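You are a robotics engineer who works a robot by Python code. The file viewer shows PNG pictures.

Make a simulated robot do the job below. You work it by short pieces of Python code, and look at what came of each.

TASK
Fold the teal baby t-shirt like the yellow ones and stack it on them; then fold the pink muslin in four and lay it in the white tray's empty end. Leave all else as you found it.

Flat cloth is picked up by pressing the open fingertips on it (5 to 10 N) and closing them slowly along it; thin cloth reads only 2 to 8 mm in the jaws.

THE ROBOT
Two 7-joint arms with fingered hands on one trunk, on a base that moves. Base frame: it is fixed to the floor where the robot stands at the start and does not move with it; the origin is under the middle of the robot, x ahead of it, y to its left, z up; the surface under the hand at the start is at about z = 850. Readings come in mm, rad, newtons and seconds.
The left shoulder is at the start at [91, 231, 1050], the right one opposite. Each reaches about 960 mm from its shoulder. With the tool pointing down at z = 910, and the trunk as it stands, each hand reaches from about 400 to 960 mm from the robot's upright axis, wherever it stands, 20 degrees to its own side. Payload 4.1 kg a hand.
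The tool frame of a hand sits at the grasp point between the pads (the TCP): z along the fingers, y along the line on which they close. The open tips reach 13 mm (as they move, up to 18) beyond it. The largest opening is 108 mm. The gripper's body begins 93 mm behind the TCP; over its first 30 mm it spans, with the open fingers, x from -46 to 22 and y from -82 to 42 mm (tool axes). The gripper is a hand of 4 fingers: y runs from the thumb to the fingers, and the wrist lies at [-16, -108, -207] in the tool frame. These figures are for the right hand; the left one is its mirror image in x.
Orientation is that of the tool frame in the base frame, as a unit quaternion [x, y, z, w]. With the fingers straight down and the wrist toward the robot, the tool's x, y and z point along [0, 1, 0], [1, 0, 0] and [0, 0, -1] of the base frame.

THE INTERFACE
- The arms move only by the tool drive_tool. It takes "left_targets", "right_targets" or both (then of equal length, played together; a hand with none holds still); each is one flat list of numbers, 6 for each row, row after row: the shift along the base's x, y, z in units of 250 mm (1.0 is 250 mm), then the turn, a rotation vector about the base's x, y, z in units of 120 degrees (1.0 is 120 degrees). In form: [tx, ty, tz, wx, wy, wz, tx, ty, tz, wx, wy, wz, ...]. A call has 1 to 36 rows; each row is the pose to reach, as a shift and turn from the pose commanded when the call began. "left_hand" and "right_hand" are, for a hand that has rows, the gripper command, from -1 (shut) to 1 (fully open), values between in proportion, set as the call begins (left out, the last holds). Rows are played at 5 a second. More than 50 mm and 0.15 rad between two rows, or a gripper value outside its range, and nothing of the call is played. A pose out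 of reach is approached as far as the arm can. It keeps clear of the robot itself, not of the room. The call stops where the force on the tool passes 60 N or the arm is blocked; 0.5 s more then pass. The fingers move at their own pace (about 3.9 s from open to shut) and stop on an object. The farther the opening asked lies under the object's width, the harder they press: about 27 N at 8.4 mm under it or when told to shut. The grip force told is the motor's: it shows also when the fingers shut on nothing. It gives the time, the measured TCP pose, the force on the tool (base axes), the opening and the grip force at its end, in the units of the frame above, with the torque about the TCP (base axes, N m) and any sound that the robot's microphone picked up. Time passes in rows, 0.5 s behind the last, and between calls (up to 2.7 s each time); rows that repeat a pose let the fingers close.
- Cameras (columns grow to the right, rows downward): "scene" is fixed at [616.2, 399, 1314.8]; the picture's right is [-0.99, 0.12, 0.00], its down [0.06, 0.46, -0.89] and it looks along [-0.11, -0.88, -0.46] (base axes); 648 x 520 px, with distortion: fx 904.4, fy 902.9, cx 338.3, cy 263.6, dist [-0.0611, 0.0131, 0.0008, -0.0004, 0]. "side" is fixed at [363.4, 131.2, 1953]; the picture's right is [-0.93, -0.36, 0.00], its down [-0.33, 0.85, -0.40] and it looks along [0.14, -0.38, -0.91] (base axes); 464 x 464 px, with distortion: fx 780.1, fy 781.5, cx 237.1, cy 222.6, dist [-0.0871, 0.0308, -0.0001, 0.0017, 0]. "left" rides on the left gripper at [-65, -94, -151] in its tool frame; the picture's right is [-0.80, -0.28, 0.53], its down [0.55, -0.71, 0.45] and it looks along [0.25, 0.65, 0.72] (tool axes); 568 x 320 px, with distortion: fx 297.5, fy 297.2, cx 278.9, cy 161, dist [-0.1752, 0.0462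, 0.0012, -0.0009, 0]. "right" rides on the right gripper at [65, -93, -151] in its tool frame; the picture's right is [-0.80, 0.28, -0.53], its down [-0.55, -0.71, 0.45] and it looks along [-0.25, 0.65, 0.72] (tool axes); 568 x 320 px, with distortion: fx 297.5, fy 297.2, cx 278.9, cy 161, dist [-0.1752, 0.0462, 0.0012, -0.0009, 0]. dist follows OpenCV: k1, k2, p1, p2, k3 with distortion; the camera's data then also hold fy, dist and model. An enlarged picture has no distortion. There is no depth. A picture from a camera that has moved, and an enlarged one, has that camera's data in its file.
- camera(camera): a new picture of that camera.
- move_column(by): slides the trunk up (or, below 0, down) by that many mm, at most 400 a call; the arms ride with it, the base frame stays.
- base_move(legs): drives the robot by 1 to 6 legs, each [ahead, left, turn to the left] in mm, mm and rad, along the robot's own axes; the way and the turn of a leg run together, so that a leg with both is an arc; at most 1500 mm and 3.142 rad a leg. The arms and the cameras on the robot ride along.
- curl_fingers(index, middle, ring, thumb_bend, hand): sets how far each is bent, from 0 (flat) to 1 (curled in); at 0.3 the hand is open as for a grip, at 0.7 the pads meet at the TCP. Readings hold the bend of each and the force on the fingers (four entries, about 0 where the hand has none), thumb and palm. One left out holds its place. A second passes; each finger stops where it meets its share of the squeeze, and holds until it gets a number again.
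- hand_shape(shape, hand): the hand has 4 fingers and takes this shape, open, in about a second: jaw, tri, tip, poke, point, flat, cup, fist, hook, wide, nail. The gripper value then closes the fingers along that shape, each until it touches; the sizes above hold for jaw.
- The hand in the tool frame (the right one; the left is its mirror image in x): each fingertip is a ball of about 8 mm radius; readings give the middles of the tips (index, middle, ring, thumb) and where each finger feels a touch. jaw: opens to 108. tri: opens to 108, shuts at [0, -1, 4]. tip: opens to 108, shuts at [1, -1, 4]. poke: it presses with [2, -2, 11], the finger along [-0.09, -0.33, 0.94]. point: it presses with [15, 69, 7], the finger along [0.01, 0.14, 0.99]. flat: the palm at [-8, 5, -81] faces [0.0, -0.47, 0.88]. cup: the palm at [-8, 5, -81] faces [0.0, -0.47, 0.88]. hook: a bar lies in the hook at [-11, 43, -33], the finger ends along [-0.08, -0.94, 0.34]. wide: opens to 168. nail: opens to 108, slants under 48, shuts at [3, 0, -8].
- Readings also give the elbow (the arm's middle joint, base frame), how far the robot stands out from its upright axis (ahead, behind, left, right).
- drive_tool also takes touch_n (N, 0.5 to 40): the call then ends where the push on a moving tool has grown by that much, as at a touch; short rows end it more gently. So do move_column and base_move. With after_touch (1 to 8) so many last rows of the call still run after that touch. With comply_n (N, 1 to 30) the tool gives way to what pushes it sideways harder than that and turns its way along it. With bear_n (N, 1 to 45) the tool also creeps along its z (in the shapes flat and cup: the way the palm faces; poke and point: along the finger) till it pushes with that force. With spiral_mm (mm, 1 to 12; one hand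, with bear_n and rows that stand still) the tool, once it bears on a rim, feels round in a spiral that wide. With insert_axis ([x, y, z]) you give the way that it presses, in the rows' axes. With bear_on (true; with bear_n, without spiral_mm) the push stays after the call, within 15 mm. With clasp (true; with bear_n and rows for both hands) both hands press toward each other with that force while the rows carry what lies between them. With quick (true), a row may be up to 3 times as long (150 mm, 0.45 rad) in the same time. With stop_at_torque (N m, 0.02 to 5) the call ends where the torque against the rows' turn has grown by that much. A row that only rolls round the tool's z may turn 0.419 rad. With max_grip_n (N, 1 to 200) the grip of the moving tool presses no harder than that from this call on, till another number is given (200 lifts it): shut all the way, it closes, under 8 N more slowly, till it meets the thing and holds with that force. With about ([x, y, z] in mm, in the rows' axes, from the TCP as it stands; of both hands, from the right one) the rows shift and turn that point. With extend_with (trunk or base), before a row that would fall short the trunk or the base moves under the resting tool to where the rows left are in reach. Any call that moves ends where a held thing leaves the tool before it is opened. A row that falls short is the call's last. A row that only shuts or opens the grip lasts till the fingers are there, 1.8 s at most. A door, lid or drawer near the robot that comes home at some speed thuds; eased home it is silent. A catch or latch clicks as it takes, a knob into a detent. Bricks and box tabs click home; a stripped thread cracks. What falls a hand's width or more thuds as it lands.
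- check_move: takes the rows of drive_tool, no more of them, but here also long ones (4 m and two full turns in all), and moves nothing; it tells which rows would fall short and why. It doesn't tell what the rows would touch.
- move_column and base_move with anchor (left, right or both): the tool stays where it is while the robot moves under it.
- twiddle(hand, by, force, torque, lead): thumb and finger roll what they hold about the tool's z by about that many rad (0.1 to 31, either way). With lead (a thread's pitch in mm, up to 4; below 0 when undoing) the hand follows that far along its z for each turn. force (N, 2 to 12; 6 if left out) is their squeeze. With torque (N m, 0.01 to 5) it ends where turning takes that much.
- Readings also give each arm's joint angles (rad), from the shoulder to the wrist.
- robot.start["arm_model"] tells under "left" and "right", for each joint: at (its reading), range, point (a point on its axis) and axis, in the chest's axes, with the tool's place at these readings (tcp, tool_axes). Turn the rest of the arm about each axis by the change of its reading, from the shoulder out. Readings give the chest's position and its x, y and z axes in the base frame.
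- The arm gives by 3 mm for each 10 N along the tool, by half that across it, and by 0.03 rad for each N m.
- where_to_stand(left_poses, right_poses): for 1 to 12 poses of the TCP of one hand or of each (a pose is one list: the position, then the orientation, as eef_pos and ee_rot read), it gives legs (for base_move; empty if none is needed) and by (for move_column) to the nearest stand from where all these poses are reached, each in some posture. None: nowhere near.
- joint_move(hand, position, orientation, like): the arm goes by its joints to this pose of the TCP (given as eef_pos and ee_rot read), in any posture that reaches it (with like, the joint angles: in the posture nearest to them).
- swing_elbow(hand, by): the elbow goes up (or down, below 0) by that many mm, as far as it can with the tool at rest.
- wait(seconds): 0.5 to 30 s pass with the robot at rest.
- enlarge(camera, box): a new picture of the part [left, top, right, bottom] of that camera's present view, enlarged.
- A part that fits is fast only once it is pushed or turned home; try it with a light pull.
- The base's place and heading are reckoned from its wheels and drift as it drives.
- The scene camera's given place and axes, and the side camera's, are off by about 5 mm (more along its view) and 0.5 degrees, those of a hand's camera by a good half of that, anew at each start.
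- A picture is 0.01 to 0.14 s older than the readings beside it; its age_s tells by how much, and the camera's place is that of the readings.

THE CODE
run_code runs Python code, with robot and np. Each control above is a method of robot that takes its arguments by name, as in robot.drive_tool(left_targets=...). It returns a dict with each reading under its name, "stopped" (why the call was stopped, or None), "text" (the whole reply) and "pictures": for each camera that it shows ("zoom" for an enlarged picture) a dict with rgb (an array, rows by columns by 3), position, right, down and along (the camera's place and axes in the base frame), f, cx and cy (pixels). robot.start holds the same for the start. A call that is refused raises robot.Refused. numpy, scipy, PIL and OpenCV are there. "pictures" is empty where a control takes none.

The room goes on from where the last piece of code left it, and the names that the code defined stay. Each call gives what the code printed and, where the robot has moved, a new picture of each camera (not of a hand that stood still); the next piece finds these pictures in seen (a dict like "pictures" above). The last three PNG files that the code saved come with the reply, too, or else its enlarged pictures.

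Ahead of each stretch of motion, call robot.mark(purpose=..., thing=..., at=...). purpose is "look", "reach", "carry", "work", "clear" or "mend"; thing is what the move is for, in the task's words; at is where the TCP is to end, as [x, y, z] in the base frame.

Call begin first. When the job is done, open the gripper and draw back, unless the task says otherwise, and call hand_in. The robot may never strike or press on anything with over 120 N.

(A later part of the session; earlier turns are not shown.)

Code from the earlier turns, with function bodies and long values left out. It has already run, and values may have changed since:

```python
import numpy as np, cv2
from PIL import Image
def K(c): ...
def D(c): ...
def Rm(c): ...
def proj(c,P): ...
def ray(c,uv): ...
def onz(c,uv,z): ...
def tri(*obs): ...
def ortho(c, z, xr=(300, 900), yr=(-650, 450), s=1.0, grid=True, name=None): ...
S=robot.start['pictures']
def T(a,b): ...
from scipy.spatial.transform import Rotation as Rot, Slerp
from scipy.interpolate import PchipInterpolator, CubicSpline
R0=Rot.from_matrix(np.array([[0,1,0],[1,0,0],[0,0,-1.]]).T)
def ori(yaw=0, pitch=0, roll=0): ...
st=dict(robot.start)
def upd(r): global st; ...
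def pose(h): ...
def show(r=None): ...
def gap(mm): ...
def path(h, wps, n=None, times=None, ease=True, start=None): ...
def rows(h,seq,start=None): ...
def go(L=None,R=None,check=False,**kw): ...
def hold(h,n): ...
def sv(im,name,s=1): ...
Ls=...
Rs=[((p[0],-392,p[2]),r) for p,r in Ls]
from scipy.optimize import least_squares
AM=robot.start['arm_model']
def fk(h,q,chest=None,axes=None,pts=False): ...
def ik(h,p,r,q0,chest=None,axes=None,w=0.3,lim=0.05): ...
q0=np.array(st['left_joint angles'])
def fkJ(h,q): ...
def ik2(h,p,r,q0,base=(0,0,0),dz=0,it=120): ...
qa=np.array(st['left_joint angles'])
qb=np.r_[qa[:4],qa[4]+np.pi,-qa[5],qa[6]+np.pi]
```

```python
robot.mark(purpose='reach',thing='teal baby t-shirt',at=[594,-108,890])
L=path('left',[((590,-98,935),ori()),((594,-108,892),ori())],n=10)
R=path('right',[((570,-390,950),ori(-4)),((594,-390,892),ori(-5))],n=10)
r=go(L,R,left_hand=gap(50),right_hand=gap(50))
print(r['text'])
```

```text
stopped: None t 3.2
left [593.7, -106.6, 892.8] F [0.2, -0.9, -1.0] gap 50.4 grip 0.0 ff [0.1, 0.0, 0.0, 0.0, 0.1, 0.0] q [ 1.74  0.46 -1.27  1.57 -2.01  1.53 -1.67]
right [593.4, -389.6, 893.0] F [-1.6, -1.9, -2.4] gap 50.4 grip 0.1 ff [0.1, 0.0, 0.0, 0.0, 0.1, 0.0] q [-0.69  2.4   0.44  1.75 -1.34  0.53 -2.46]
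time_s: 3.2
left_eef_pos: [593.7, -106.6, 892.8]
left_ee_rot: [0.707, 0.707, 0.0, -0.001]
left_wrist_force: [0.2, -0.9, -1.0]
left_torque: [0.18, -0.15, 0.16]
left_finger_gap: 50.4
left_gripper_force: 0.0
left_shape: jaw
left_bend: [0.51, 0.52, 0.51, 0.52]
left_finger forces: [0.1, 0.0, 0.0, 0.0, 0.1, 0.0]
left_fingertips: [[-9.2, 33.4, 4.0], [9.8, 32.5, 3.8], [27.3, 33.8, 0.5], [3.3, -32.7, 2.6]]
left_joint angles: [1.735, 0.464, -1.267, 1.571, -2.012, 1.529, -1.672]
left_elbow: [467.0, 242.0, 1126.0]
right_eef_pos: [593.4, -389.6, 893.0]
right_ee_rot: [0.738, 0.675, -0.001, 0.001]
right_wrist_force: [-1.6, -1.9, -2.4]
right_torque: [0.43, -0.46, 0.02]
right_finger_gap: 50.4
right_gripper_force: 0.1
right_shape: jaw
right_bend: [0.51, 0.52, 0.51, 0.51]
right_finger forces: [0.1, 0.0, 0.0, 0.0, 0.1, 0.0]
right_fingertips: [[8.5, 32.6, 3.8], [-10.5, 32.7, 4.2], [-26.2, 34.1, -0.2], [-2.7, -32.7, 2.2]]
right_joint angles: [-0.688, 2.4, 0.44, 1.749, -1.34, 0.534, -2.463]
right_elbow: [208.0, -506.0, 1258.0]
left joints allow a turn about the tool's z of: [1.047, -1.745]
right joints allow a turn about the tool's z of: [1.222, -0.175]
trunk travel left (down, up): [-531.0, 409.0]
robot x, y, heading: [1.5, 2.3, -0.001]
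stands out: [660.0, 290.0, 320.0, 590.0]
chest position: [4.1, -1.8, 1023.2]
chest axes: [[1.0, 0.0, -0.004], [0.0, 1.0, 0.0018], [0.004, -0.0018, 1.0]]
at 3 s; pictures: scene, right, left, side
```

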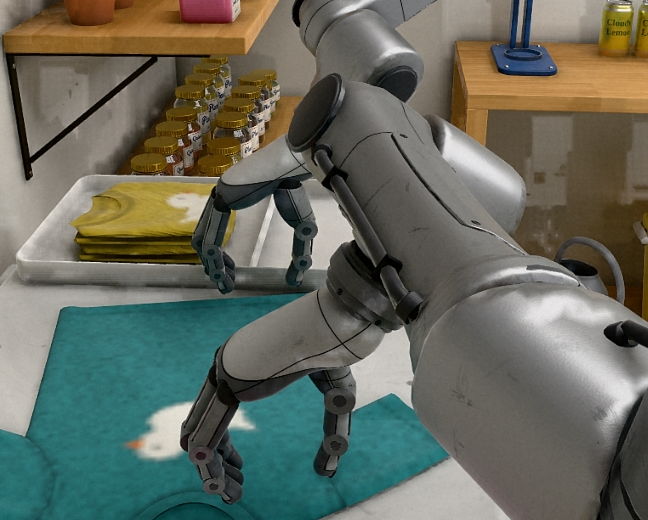

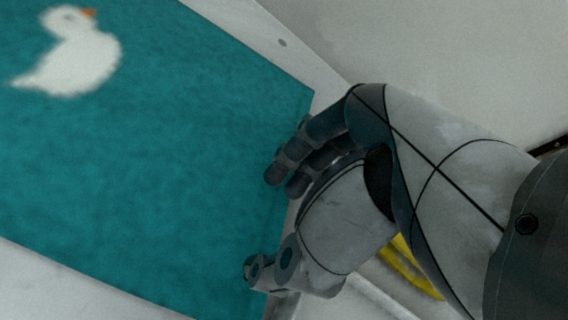

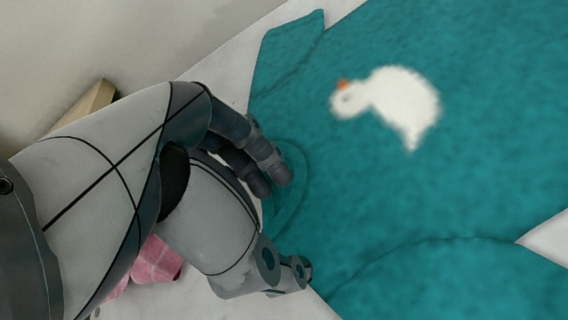

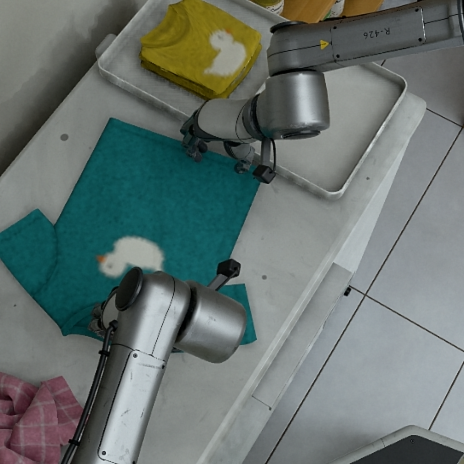

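```python
def tips(h):
    p,r=pose(h); return p+r.apply(np.array(st[h+'_fingertips']))
def orth2(c,z,xr,yr,s,name,pts=()):
    im=ortho(c,z,xr,yr,s)
    for p in pts: cv2.circle(im,(int((yr[1]-p[1])*s),int((xr[1]-p[0])*s)),max(2,int(4*s)),(255,0,255),1)
    if name: Image.fromarray(im).save(name)
    return im
P=np.r_[tips('left'),tips('right')]; print(np.round(P))
print(tri((seen['left'],(343,85)),(seen['right'],(91,12)),(S['left'],(439,90)),(S['right'],(169,45))))
print(tri((seen['right'],(315,91)),(S['right'],(290,93))))
a=orth2(seen['left'],852,(420,900),(-330,30),1.5,None,P); b=orth2(seen['right'],852,(420,900),(-500,-140),1.5,None,P)
Image.fromarray(np.hstack([a,b])).save('a.png')
```

```text
[[ 627. -116.  889.]
 [ 626.  -97.  889.]
 [ 627.  -79.  892.]
 [ 561. -103.  890.]
 [ 627. -384.  889.]
 [ 625. -403.  889.]
 [ 625. -419.  893.]
 [ 561. -389.  891.]]
(array([ 706.7531086 , -190.71376034,  851.99849904]), [0.4771725642649883, 2.188229048308608, 0.5626841517208444, 1.729883205460984])
(array([ 793.94952083, -417.28674207,  854.23729594]), [0.17763819388669794, 0.17763819388687382])
at 3 s; pictures: a.png
```

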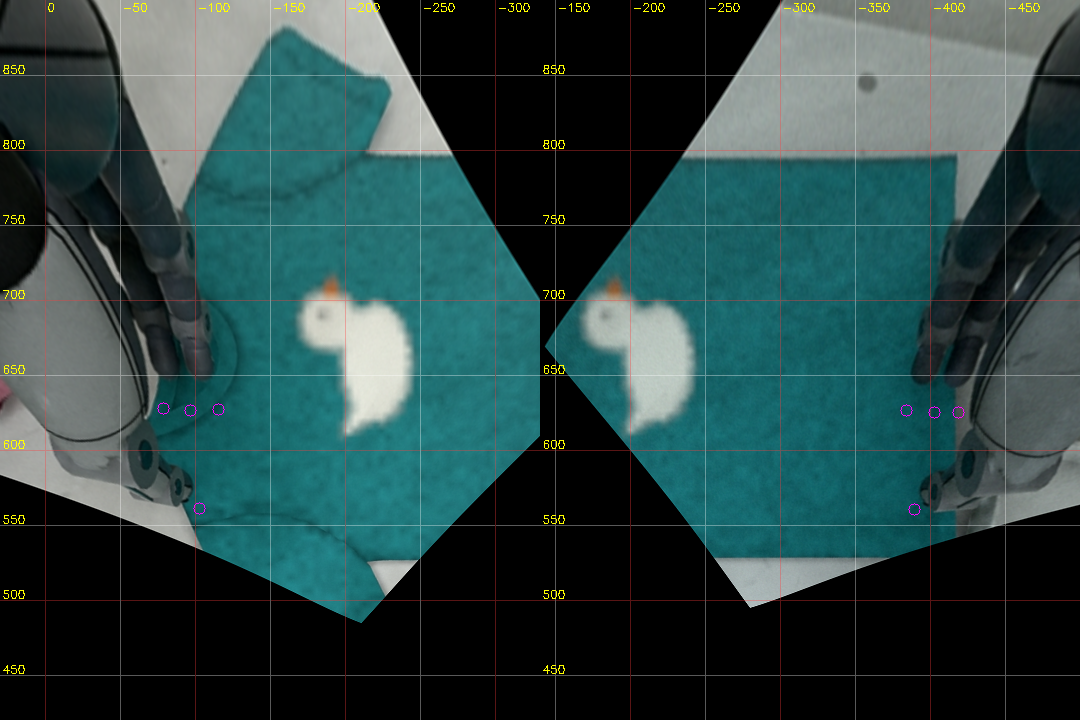

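```python
robot.mark(purpose='reach',thing='teal baby t-shirt',at=[592,-113,865])
L=[(np.array(p),ori()) for p in[(592.5,-111,885)]+[(592,-113,878)]*7]
R=[(np.array(p),ori(-5)) for p in[(592.5,-391,885)]+[(592,-392,878)]*7]
r=go(L,R,bear_n=7)
print(r['text'][:300])
```

```text
stopped: None t 5.3
left [591.5, -113.4, 863.8] F [1.3, 0.9, 8.7] gap 50.7 grip 0.1 ff [0.0, 0.1, 0.1, 0.0, 0.0, 0.1] q [ 1.7   0.44 -1.3   1.57 -2.06  1.5  -1.63]
right [591.8, -391.0, 863.2] F [-1.5, -2.5, 8.2] gap 49.8 grip 0.0 ff [0.1, 0.0, 0.0, 0.0, 0.1, 0.0] q [-0.75  2.43  0.42  1.75 -1.39  0.45 -2.4 ]
time_s: 5.3
left_eef_pos: [591.5, -113.4, 863.8]
left_ee_rot: [0.707, 0.707, 0.001, 0.002]
left_wrist_force: [1.3, 0.9, 8.7]
left_mean force: [1.08, 1.0, 3.65]
left_torque: [-0.02, -0.08, 0.01]
left_finger_gap: 50.7
left_gripper_force: 0.1
left_shape: jaw
left_bend: [0.52, 0.52, 0.51, 0.51]
left_fin
at 5 s; pictures: scene, right, left, side
```

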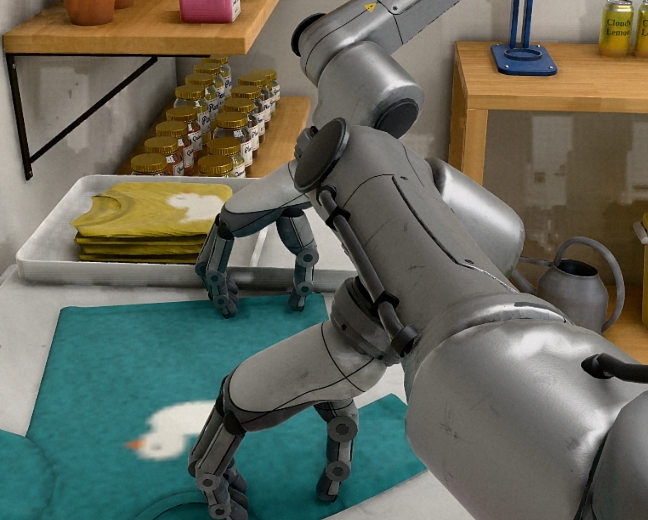

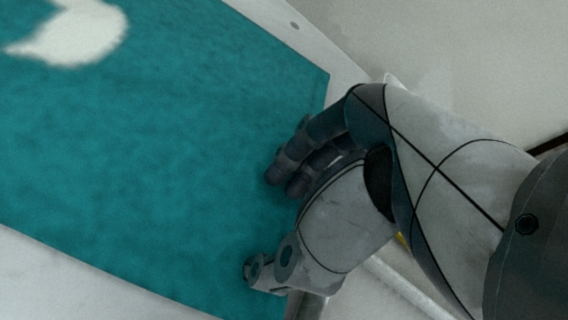

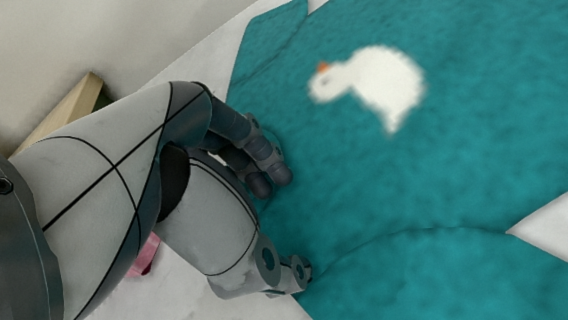

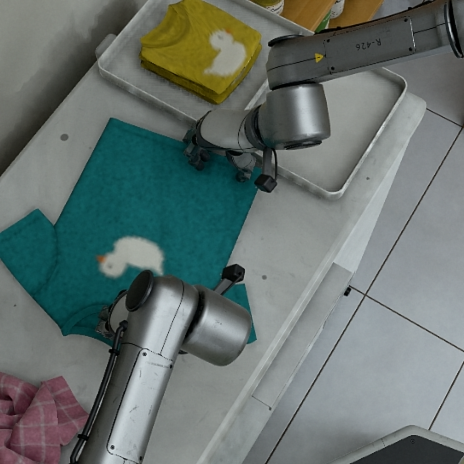

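```python
robot.mark(purpose='work',thing='teal baby t-shirt',at=[592,-113,864])
r=go(hold('left',10),hold('right',10),bear_n=7,left_hand=-1,right_hand=-1)
print(st['left_fingertips'],st['right_fingertips'])
robot.enlarge(camera='scene',box=[130,230,400,520])
```

```text
stopped: None t 10.4
left [590.9, -113.2, 864.3] F [0.6, 1.6, 7.0] gap 0.0 grip 26.9 ff [0.1, 0.0, 0.0, 0.0, 0.0, 0.1] q [ 1.7   0.44 -1.3   1.57 -2.05  1.51 -1.63]
right [591.1, -390.9, 863.5] F [-1.6, 0.3, 7.0] gap 0.0 grip 27.0 ff [0.0, 0.1, 0.1, 0.1, 0.1, 0.0] q [-0.75  2.43  0.42  1.76 -1.39  0.45 -2.4 ]
[[-8.5, 4.3, 4.5], [6.5, 5.8, 4.5], [27.4, 1.2, 0.8], [-0.5, -12.7, 3.5]] [[10.7, 3.2, 4.9], [-9.7, 4.3, 3.6], [-26.8, -0.2, 1.2], [1.1, -10.0, 3.7]]
at 10 s; pictures: scene, right, left, side, 017_zoom.png
```

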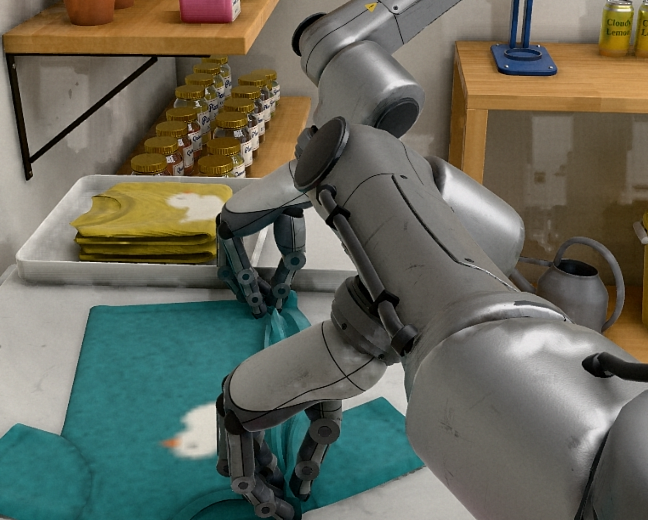

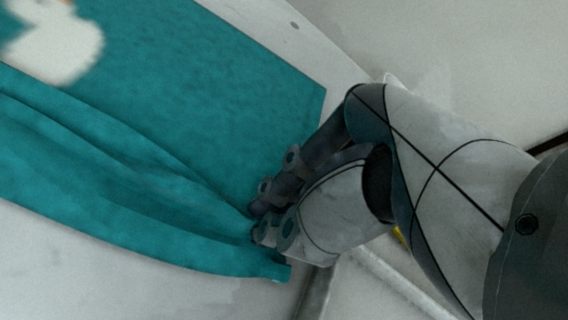

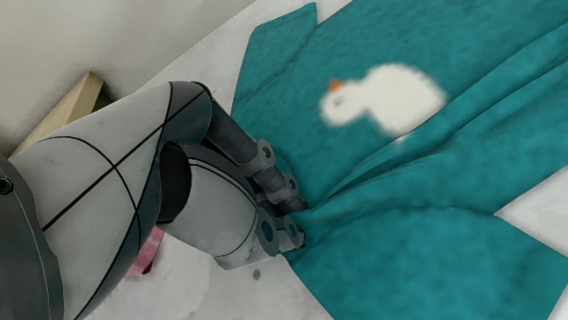

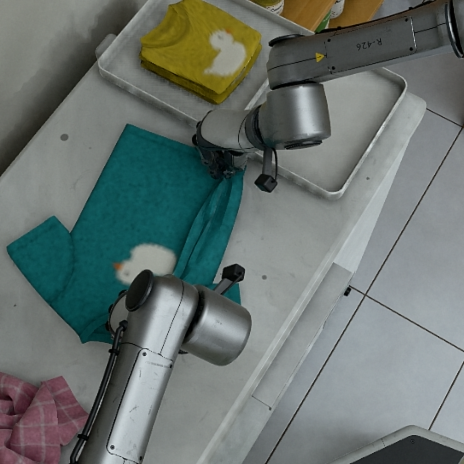

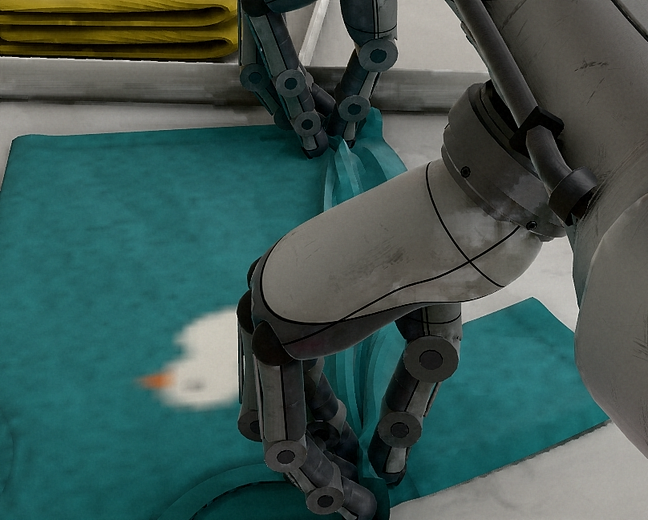

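```python
robot.mark(purpose='work',thing='teal baby t-shirt',at=[592,-112,1020])
L=path('left',[((592,-111,1020),ori())],n=10)
R=path('right',[((592,-393,1020),ori(-5))],n=10)
r=go(L,R)
```

```text
stopped: None t 12.9
left [592.5, -111.0, 1016.6] F [0.7, -0.4, -0.5] gap 0.0 grip 26.9 ff [0.0, 0.1, 0.1, 0.1, 0.0, 0.0] q [ 1.9   0.5  -1.18  1.45 -1.86  1.61 -1.81]
right [593.0, -393.2, 1016.6] F [-2.0, -0.8, -1.0] gap 0.0 grip 27.2 ff [0.1, 0.0, 0.0, 0.0, 0.0, 0.0] q [-0.49  2.33  0.5   1.63 -1.15  0.83 -2.68]
at 13 s; pictures: scene, right, left, side
```

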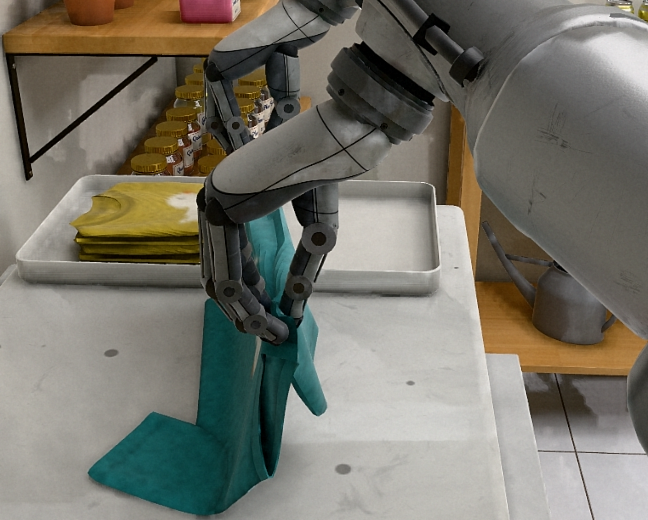

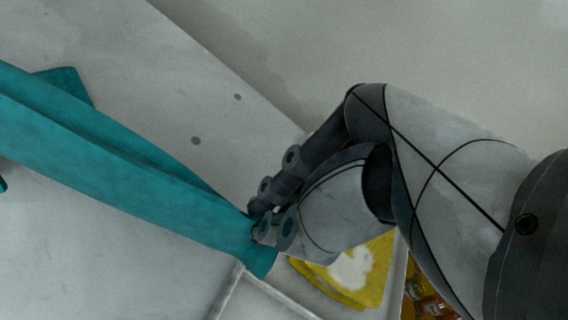

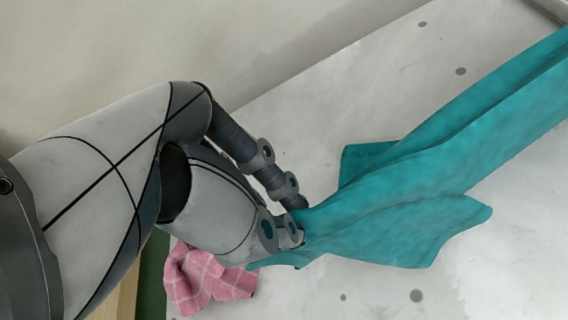

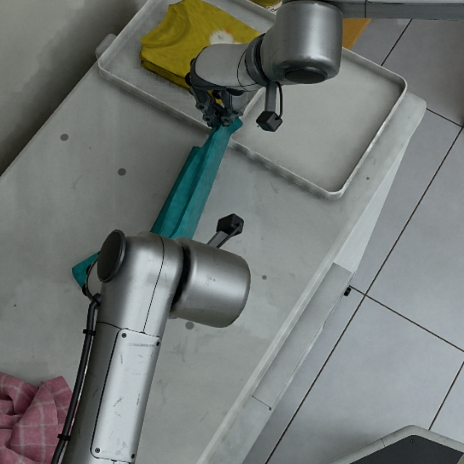

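```python
robot.enlarge(camera='scene',box=[70,200,370,520])
robot.enlarge(camera='left',box=[150,100,500,320])
robot.enlarge(camera='right',box=[0,40,330,300])
W=[(560,1110,0),(490,1150,0),(450,1145,0),(520,1085,0),(640,965,-8),(735,880,-18)]
go([(np.array([x,-111,z]),ori(0,p)) for x,z,p in W],[(np.array([x,-393,z]),ori(-5,p)) for x,z,p in W],check=True)
```

```text
right hand would fall short: row 6 (row 6: joint 1, 2 at its end (1 is at the shoulder); short by 69.0 mm and 0.087 rad; another posture of the arm reaches the last pose; with extend_with the robot looks for a place from which the rows are in reach)
left fingertips at the last pose, as now bent (base frame): [[739.0, -121.0, 873.0], [737.0, -97.0, 874.0], [734.0, -84.0, 880.0], [723.0, -112.0, 880.0]]
right fingertips at the last pose, as now bent (base frame): [[737.0, -384.0, 874.0], [736.0, -403.0, 875.0], [732.0, -420.0, 879.0], [725.0, -391.0, 879.0]]
at 15 s; pictures: scene, side, 021_zoom.png, 022_zoom.png, 023_zoom.png
```

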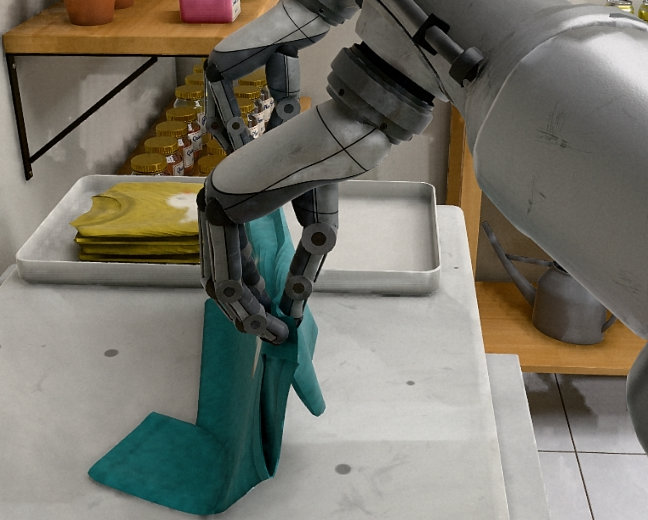

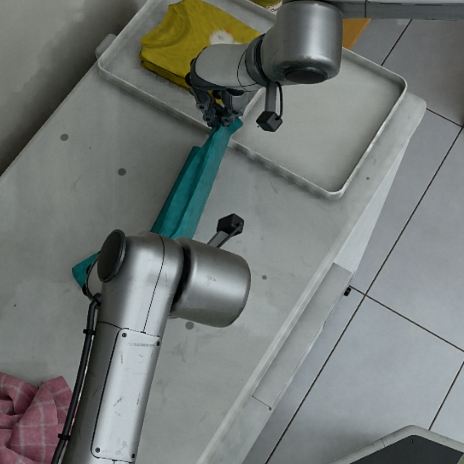

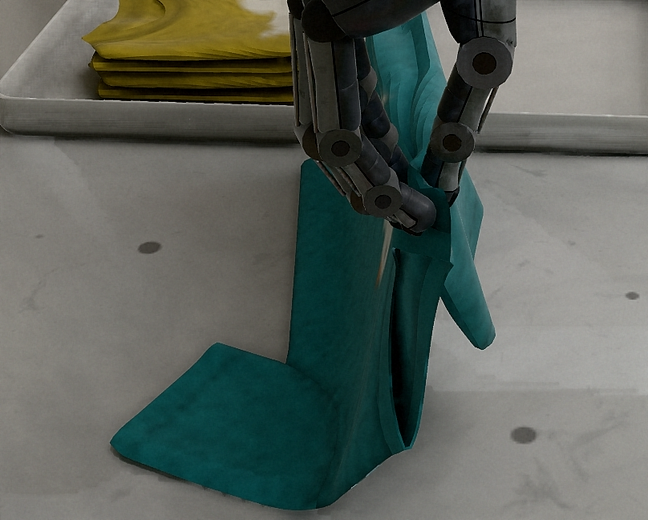

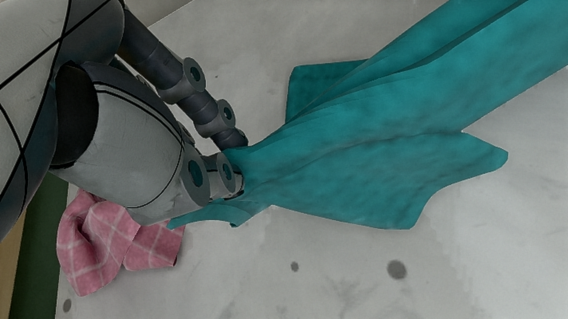

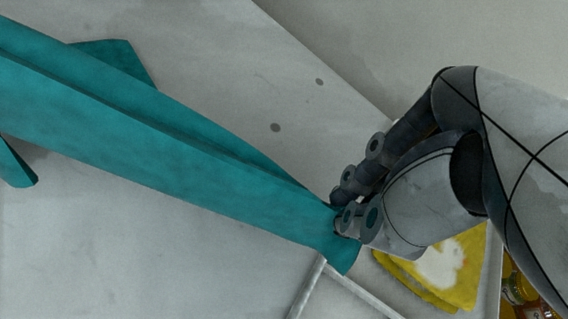

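```python
def lay(xe,pe,yawR=-5,n=34,dz=0):
    W=[(575,1100,0),(510,1145,0),(455,1140,0),(530,1075,0),(630,970,pe*.4),(xe,880,pe)]
    return path('left',[((x,-111,z+dz*(z<1100)),ori(0,p)) for x,z,p in W],n=n,ease=False),path('right',[((x,-393,z+dz*(z<1100)),ori(yawR,p)) for x,z,p in W],n=n,ease=False)
for xe,pe,yr,dz in [(735,0,-5,0),(735,10,-5,0),(720,-10,-5,0),(735,-15,-20,0),(735,-15,-5,-100),(735,-15,10,0)]:
    L,R=lay(xe,pe,yr,dz=dz)
    print(xe,pe,yr,dz,robot.check_move(left_targets=rows('left',L),right_targets=rows('right',R))['text'].split('left fingertips')[0])
```

```text
735 0 -5 0 right hand would fall short: row 33, 34 (row 33: joint 1, 2 at its end (1 is at the shoulder); short by 5.0 mm and 0.0 rad; another posture of the arm reaches the last pose; with extend_with the robot looks for a place from which the rows are in reach)

735 10 -5 0 every row is in reach

720 -10 -5 0 right hand would fall short: row 33, 34 (row 33: joint 1, 2 at its end (1 is at the shoulder); short by 18.0 mm and 0.017 rad; another posture of the arm reaches the last pose; with extend_with the robot looks for a place from which the rows are in reach)

735 -15 -20 0 right hand would fall short: row 31, 32, 33, 34 (row 31: joint 1, 2 at its end (1 is at the shoulder); short by 12.0 mm and 0.017 rad; another posture of the arm reaches the last pose; with extend_with the robot looks for a place from which the rows are in reach)

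735 -15 -5 -100 right hand would fall short: row 30, 31, 32, 33, 34 (row 30: joint 1, 2 at its end (1 is at the shoulder); short by 8.0 mm and 0.017 rad; another posture of the arm reaches the last pose; with extend_with the robot looks for a place from which the rows are in reach)

735 -15 10 0 right hand would fall short: row 25, 26, 27, 28, 29, 30, 31, 32, 33, 34 (row 25: joint 1, 7 at its end (1 is at the shoulder); short by 10.0 mm and 0.017 rad; another posture of the arm reaches the last pose; with extend_with the robot looks for a place from which the rows are in reach)
at 15 s; pictures: scene, side
```

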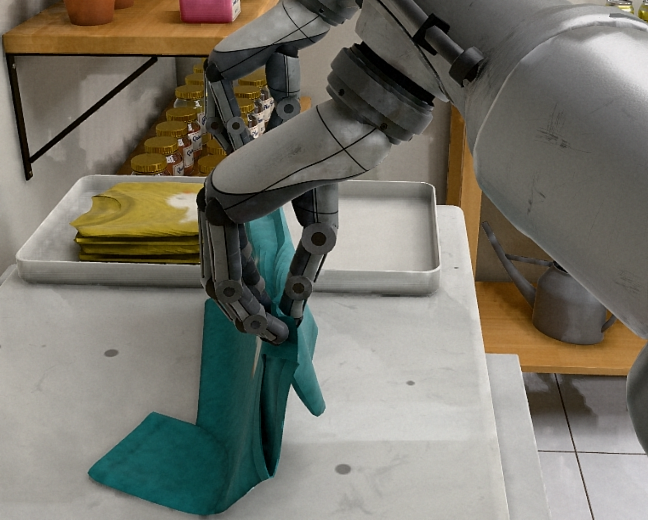

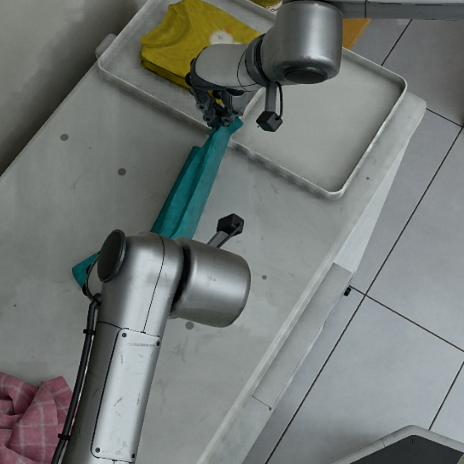

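```python
robot.mark(purpose='work',thing='teal baby t-shirt',at=[452,-96,1140])
W=[(580,1090,2),(520,1140,9),(452,1140,15)]
L=path('left',[((x,-111+dy,z),ori()) for x,z,dy in W],n=13)
R=path('right',[((x,-393+dy,z),ori(-5)) for x,z,dy in W],n=13)
r=go(L,R)
```

```text
stopped: None t 18.2
left [452.2, -96.0, 1140.1] F [-0.3, -1.0, -0.2] gap 0.0 grip 26.7 ff [0.0, 0.0, 0.1, 0.0, 0.1, 0.0] q [ 2.21  0.62 -1.16  1.61 -1.52  1.74 -1.66]
right [451.6, -378.0, 1139.8] F [1.7, -1.5, -1.5] gap 0.0 grip 27.2 ff [0.1, 0.0, 0.1, 0.0, 0.0, 0.0] q [ 0.08  2.08  0.53  1.81 -1.25  1.42 -2.58]
at 18 s; pictures: scene, right, left, side
```

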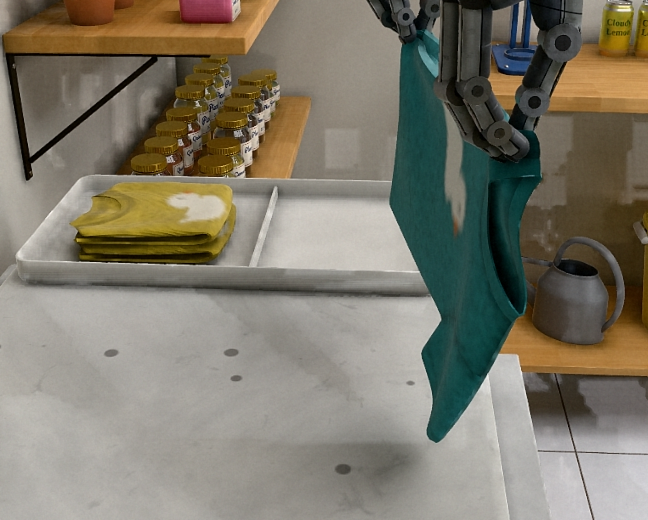

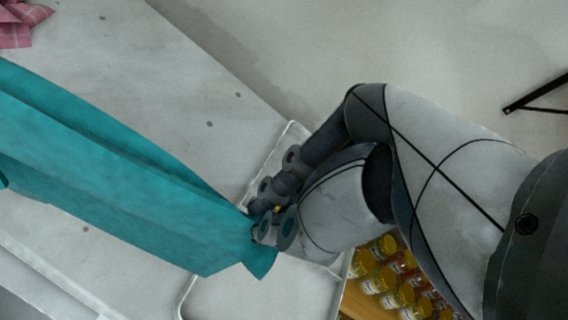

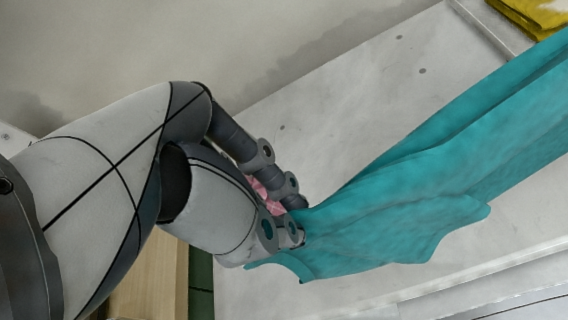

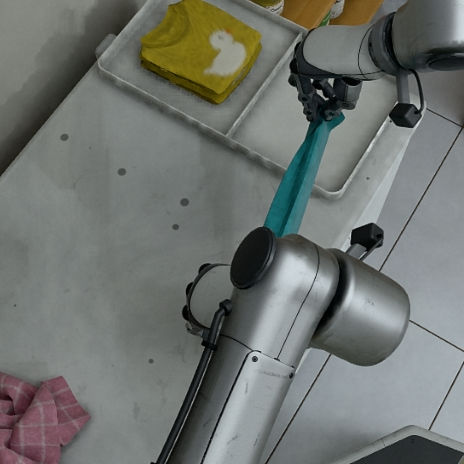

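```python
def ony(c,uv,y):
    d=ray(c,uv); t=(y-c['position'][1])/d[:,1]; return c['position']+d*t[:,None]
print(ony(seen['scene'],(436,442),-145),ony(seen['scene'],(422,353),-217),ony(seen['scene'],(440,320),-200),ony(seen['scene'],(390,203),-403))
W=[(480,1112),(530,1072),(590,1018),(650,955),(700,900),(727,876)]
L=path('left',[((x,-96,z),ori()) for x,z in W],n=22)
R=path('right',[((x,-378,z),ori(-5)) for x,z in W],n=22)
print(robot.check_move(left_targets=rows('left',L),right_targets=rows('right',R))['text'])
```

```text
[[ 471.319116   -145.          867.85646584]] [[ 468.97327779 -217.          903.51036229]] [[ 459.83636604 -200.          944.8938124 ]] [[ 464.33441451 -403.          957.94698124]]
right hand would fall short: row 21, 22 (row 21: joint 1, 2 at its end (1 is at the shoulder); short by 11.0 mm and 0.0 rad; another posture of the arm reaches the last pose; with extend_with the robot looks for a place from which the rows are in reach)
left fingertips at the last pose, as now bent (base frame): [[733.0, -106.0, 871.0], [731.0, -82.0, 871.0], [726.0, -69.0, 876.0], [716.0, -97.0, 872.0]]
right fingertips at the last pose, as now bent (base frame): [[732.0, -369.0, 871.0], [730.0, -389.0, 872.0], [725.0, -405.0, 875.0], [718.0, -377.0, 872.0]]
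at 20 s; pictures: scene, side
```

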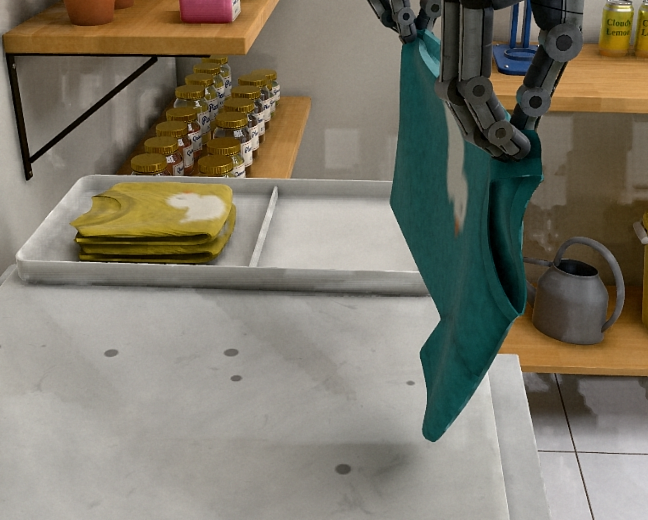

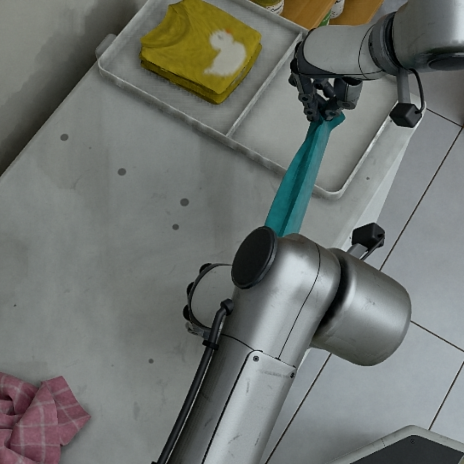

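```python
def lay(xe,pe,n=24,yr=-5):
    W=[(455,1122,0),(490,1108,0),(540,1075,.1),(605,1018,.35),(668,955,.65),(xe-28,902,.9),(xe,877,1)]
    return path('left',[((x,-96,z),ori()) for x,z,p in W],n=n),path('right',[((x,-378,z),ori(yr,p*pe)) for x,z,p in W],n=n)
for xe,pe,yr in[(752,10,-5),(752,14,-5),(752,10,0),(752,18,-5)]:
    L,R=lay(xe,pe,yr=yr)
    print(xe,pe,yr,robot.check_move(left_targets=rows('left',L),right_targets=rows('right',R))['text'].split('left fingertips')[0])
```

```text
752 10 -5 right hand would fall short: row 23, 24 (row 23: joint 1, 2 at its end (1 is at the shoulder); short by 13.0 mm and 0.0 rad; another posture of the arm reaches the last pose; with extend_with the robot looks for a place from which the rows are in reach)

752 14 -5 right hand would fall short: row 23, 24 (row 23: joint 1, 2 at its end (1 is at the shoulder); short by 6.0 mm and 0.0 rad; another posture of the arm reaches the last pose; with extend_with the robot looks for a place from which the rows are in reach)

752 10 0 right hand would fall short: row 23, 24 (row 23: joint 1, 2 at its end (1 is at the shoulder); short by 10.0 mm and 0.0 rad; another posture of the arm reaches the last pose; with extend_with the robot looks for a place from which the rows are in reach)

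752 18 -5 right hand would fall short: row 24 (row 24: joint 1, 2 at its end (1 is at the shoulder); short by 9.0 mm and 0.0 rad; another posture of the arm reaches the last pose; with extend_with the robot looks for a place from which the rows are in reach)
at 20 s; pictures: scene, side
```

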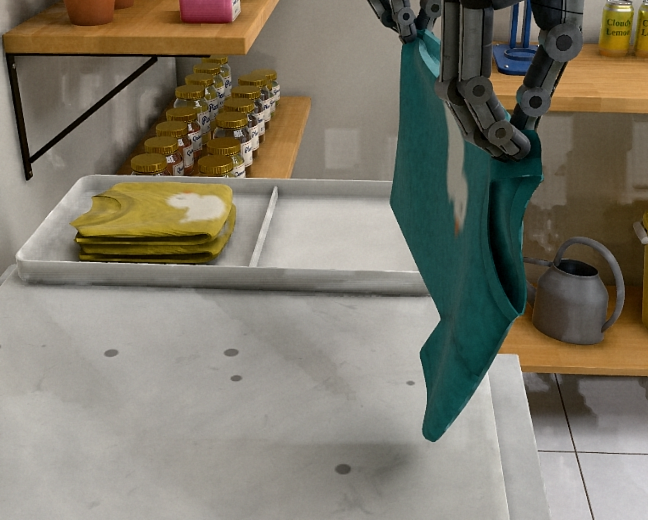

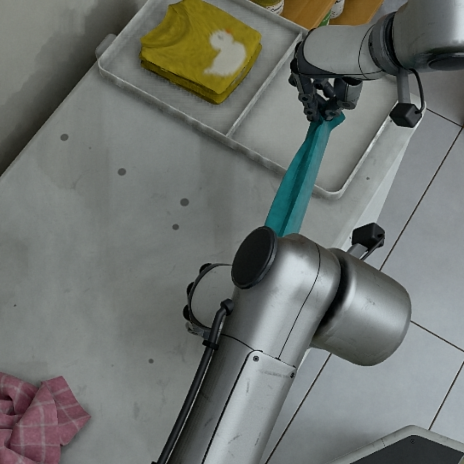

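```python
def lay(xe,pe,n=28,yr=-3):
    W=[(430,1125,0),(468,1113,0),(522,1078,.1),(590,1018,.35),(655,955,.65),(xe-28,902,.9),(xe,877,1)]
    T=[3,6,9,13,17,21,24]
    return path('left',[((x,-96,z),ori()) for x,z,p in W],n=n,times=T),path('right',[((x,-378,z),ori(yr,p*pe)) for x,z,p in W],n=n,times=T)
L,R=lay(738,12)
t=robot.check_move(left_targets=rows('left',L),right_targets=rows('right',R))['text']; print(t)
if t.startswith('every row'):
    robot.mark(purpose='work',thing='teal baby t-shirt',at=[738,-96,877])
    r=go(L,R)
```

```text
right hand would fall short: row 28 (row 28: joint 1, 2 at its end (1 is at the shoulder); short by 3.0 mm and 0.0 rad; another posture of the arm reaches the last pose; with extend_with the robot looks for a place from which the rows are in reach)
left fingertips at the last pose, as now bent (base frame): [[744.0, -106.0, 872.0], [742.0, -82.0, 872.0], [737.0, -69.0, 877.0], [727.0, -97.0, 873.0]]
right fingertips at the last pose, as now bent (base frame): [[743.0, -369.0, 873.0], [742.0, -389.0, 874.0], [737.0, -405.0, 876.0], [730.0, -377.0, 871.0]]
at 20 s; pictures: scene, side
```

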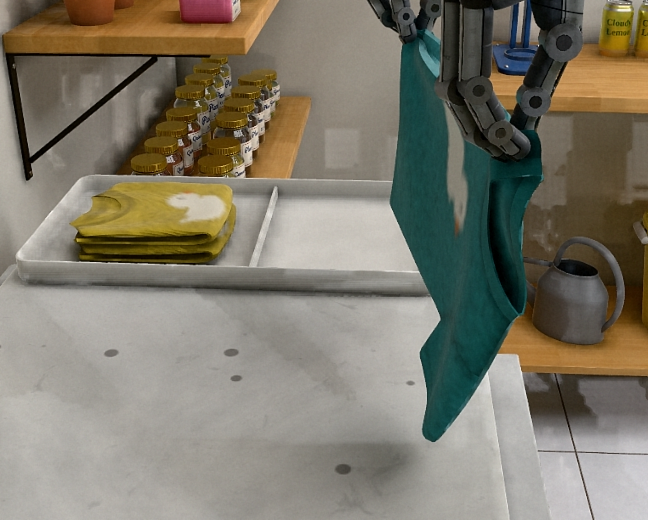

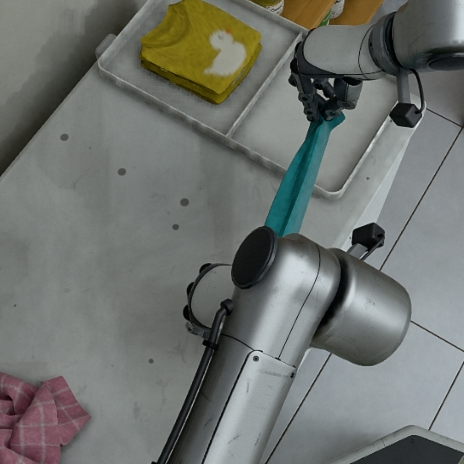

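```python
L,R=lay(733,12)
robot.mark(purpose='work',thing='teal baby t-shirt',at=[733,-96,877])
r=go(L,R)
robot.enlarge(camera='scene',box=[60,250,480,520])
```

```text
stopped: None t 26.7
left [733.4, -96.7, 876.4] F [-1.1, -0.6, -1.2] gap 0.0 grip 26.8 ff [0.0, 0.1, 0.1, 0.0, 0.0, 0.1] q [ 1.75  0.39 -1.41  1.08 -1.91  1.23 -2.01]
right [733.0, -378.4, 877.0] F [-1.8, 1.2, 0.8] gap 0.0 grip 26.8 ff [0.1, 0.1, 0.0, 0.0, 0.0, 0.0] q [-1.14  2.55  0.82  1.38 -1.47  0.37 -2.44]
at 27 s; pictures: scene, right, left, side, 045_zoom.png
```

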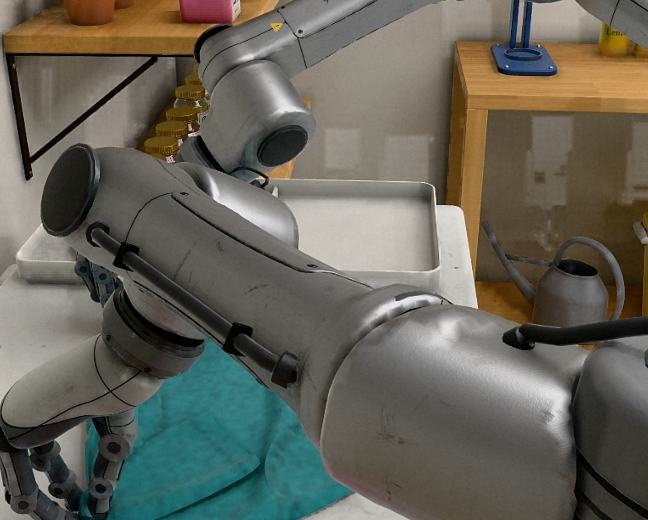

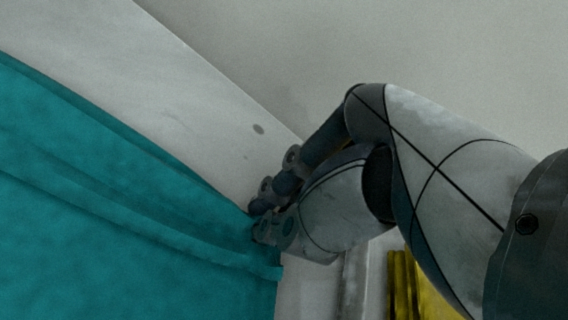

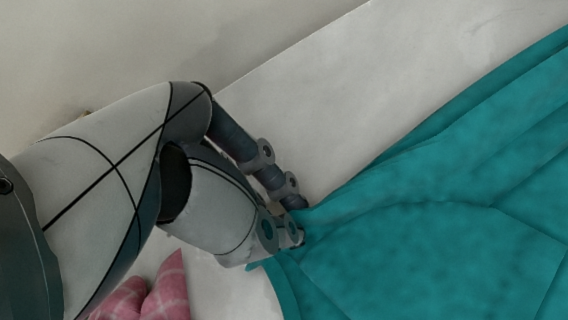

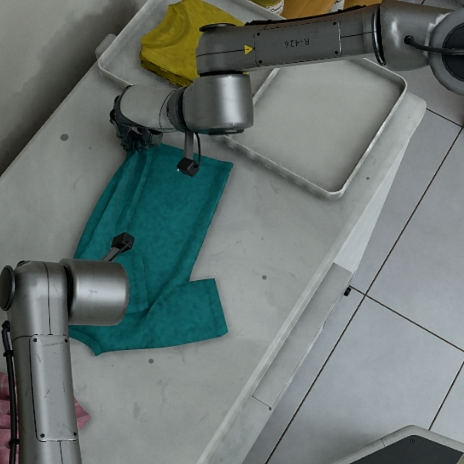

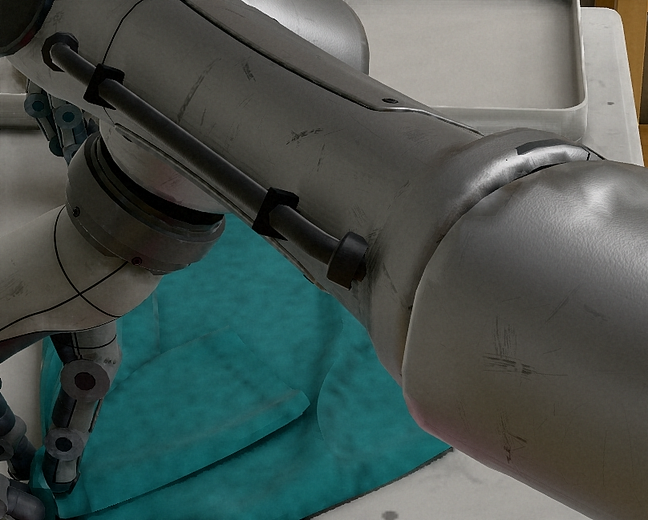

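```python
robot.mark(purpose='clear',thing='teal baby t-shirt',at=[700,-100,940])
pl,rl=pose('left'); pr,rr=pose('right')
L=[(pl+[dx,0,dz],rl) for dx,dz in[(1,0),(3,0),(5,0),(7,1),(8,3),(8,10),(6,25),(0,45),(-12,62),(-25,70)]]
R=[(pr+[dx,0,dz],rr) for dx,dz in[(0,0),(0,0),(0,0),(0,1),(0,3),(0,10),(-1,25),(-6,45),(-16,62),(-28,70)]]
r=go(L,R,left_hand=gap(40),right_hand=gap(40))
```

```text
stopped: None t 31.0
left [707.7, -96.4, 947.1] F [-0.4, 0.3, -0.6] gap 40.2 grip 0.1 ff [0.0, 0.1, 0.1, 0.0, 0.2, 0.0] q [ 1.84  0.45 -1.37  1.14 -1.85  1.33 -2.01]
right [705.2, -378.8, 947.3] F [-1.5, -0.9, -1.3] gap 41.4 grip 0.1 ff [0.0, 0.0, 0.0, 0.1, 0.0, 0.1] q [-0.98  2.45  0.83  1.46 -1.42  0.51 -2.51]
at 31 s; pictures: scene, right, left, side
```

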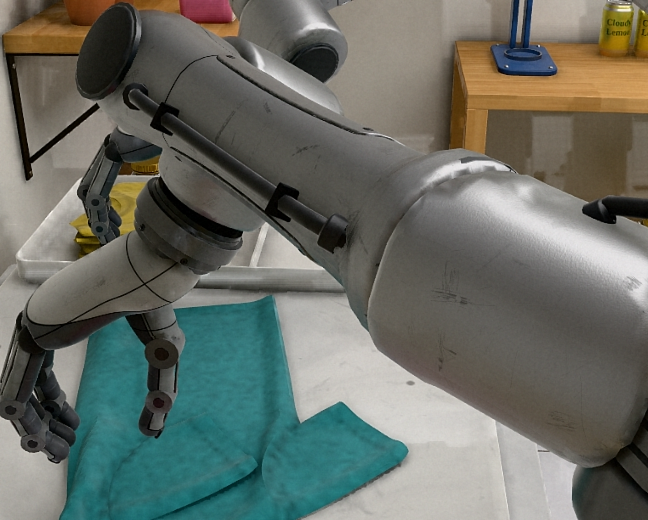

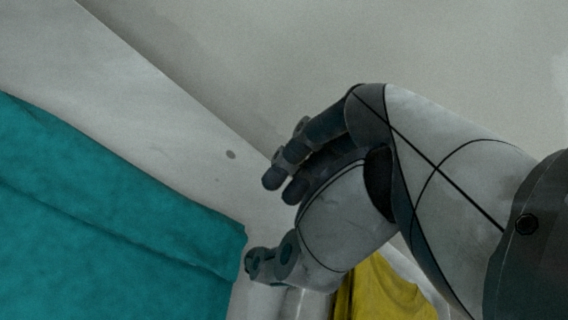

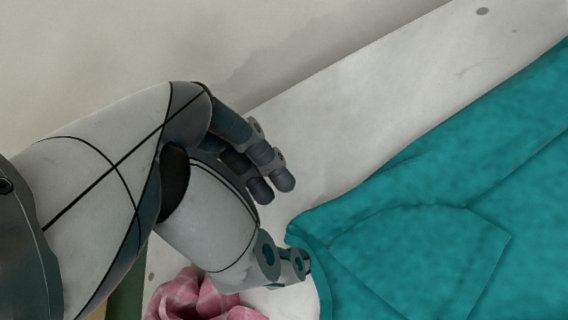

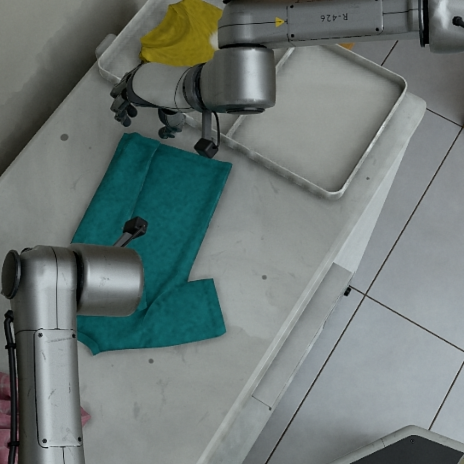

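```python
zs=robot.enlarge(camera='side',box=[50,120,290,360])['pictures']['zoom']
zc=robot.enlarge(camera='scene',box=[40,280,430,520])['pictures']['zoom']
a=ortho(zs,855,(430,830),(-450,0),2.2,name='a.png')
b=ortho(zc,855,(430,830),(-450,0),2.2,name='b.png')
l=ortho(seen['left'],855,(550,830),(-330,0),2); r_=ortho(seen['right'],855,(550,830),(-450,-150),2)
Image.fromarray(np.hstack([l,r_])).save('c.png')
```

```text
at 31 s; pictures: a.png, b.png, c.png
```

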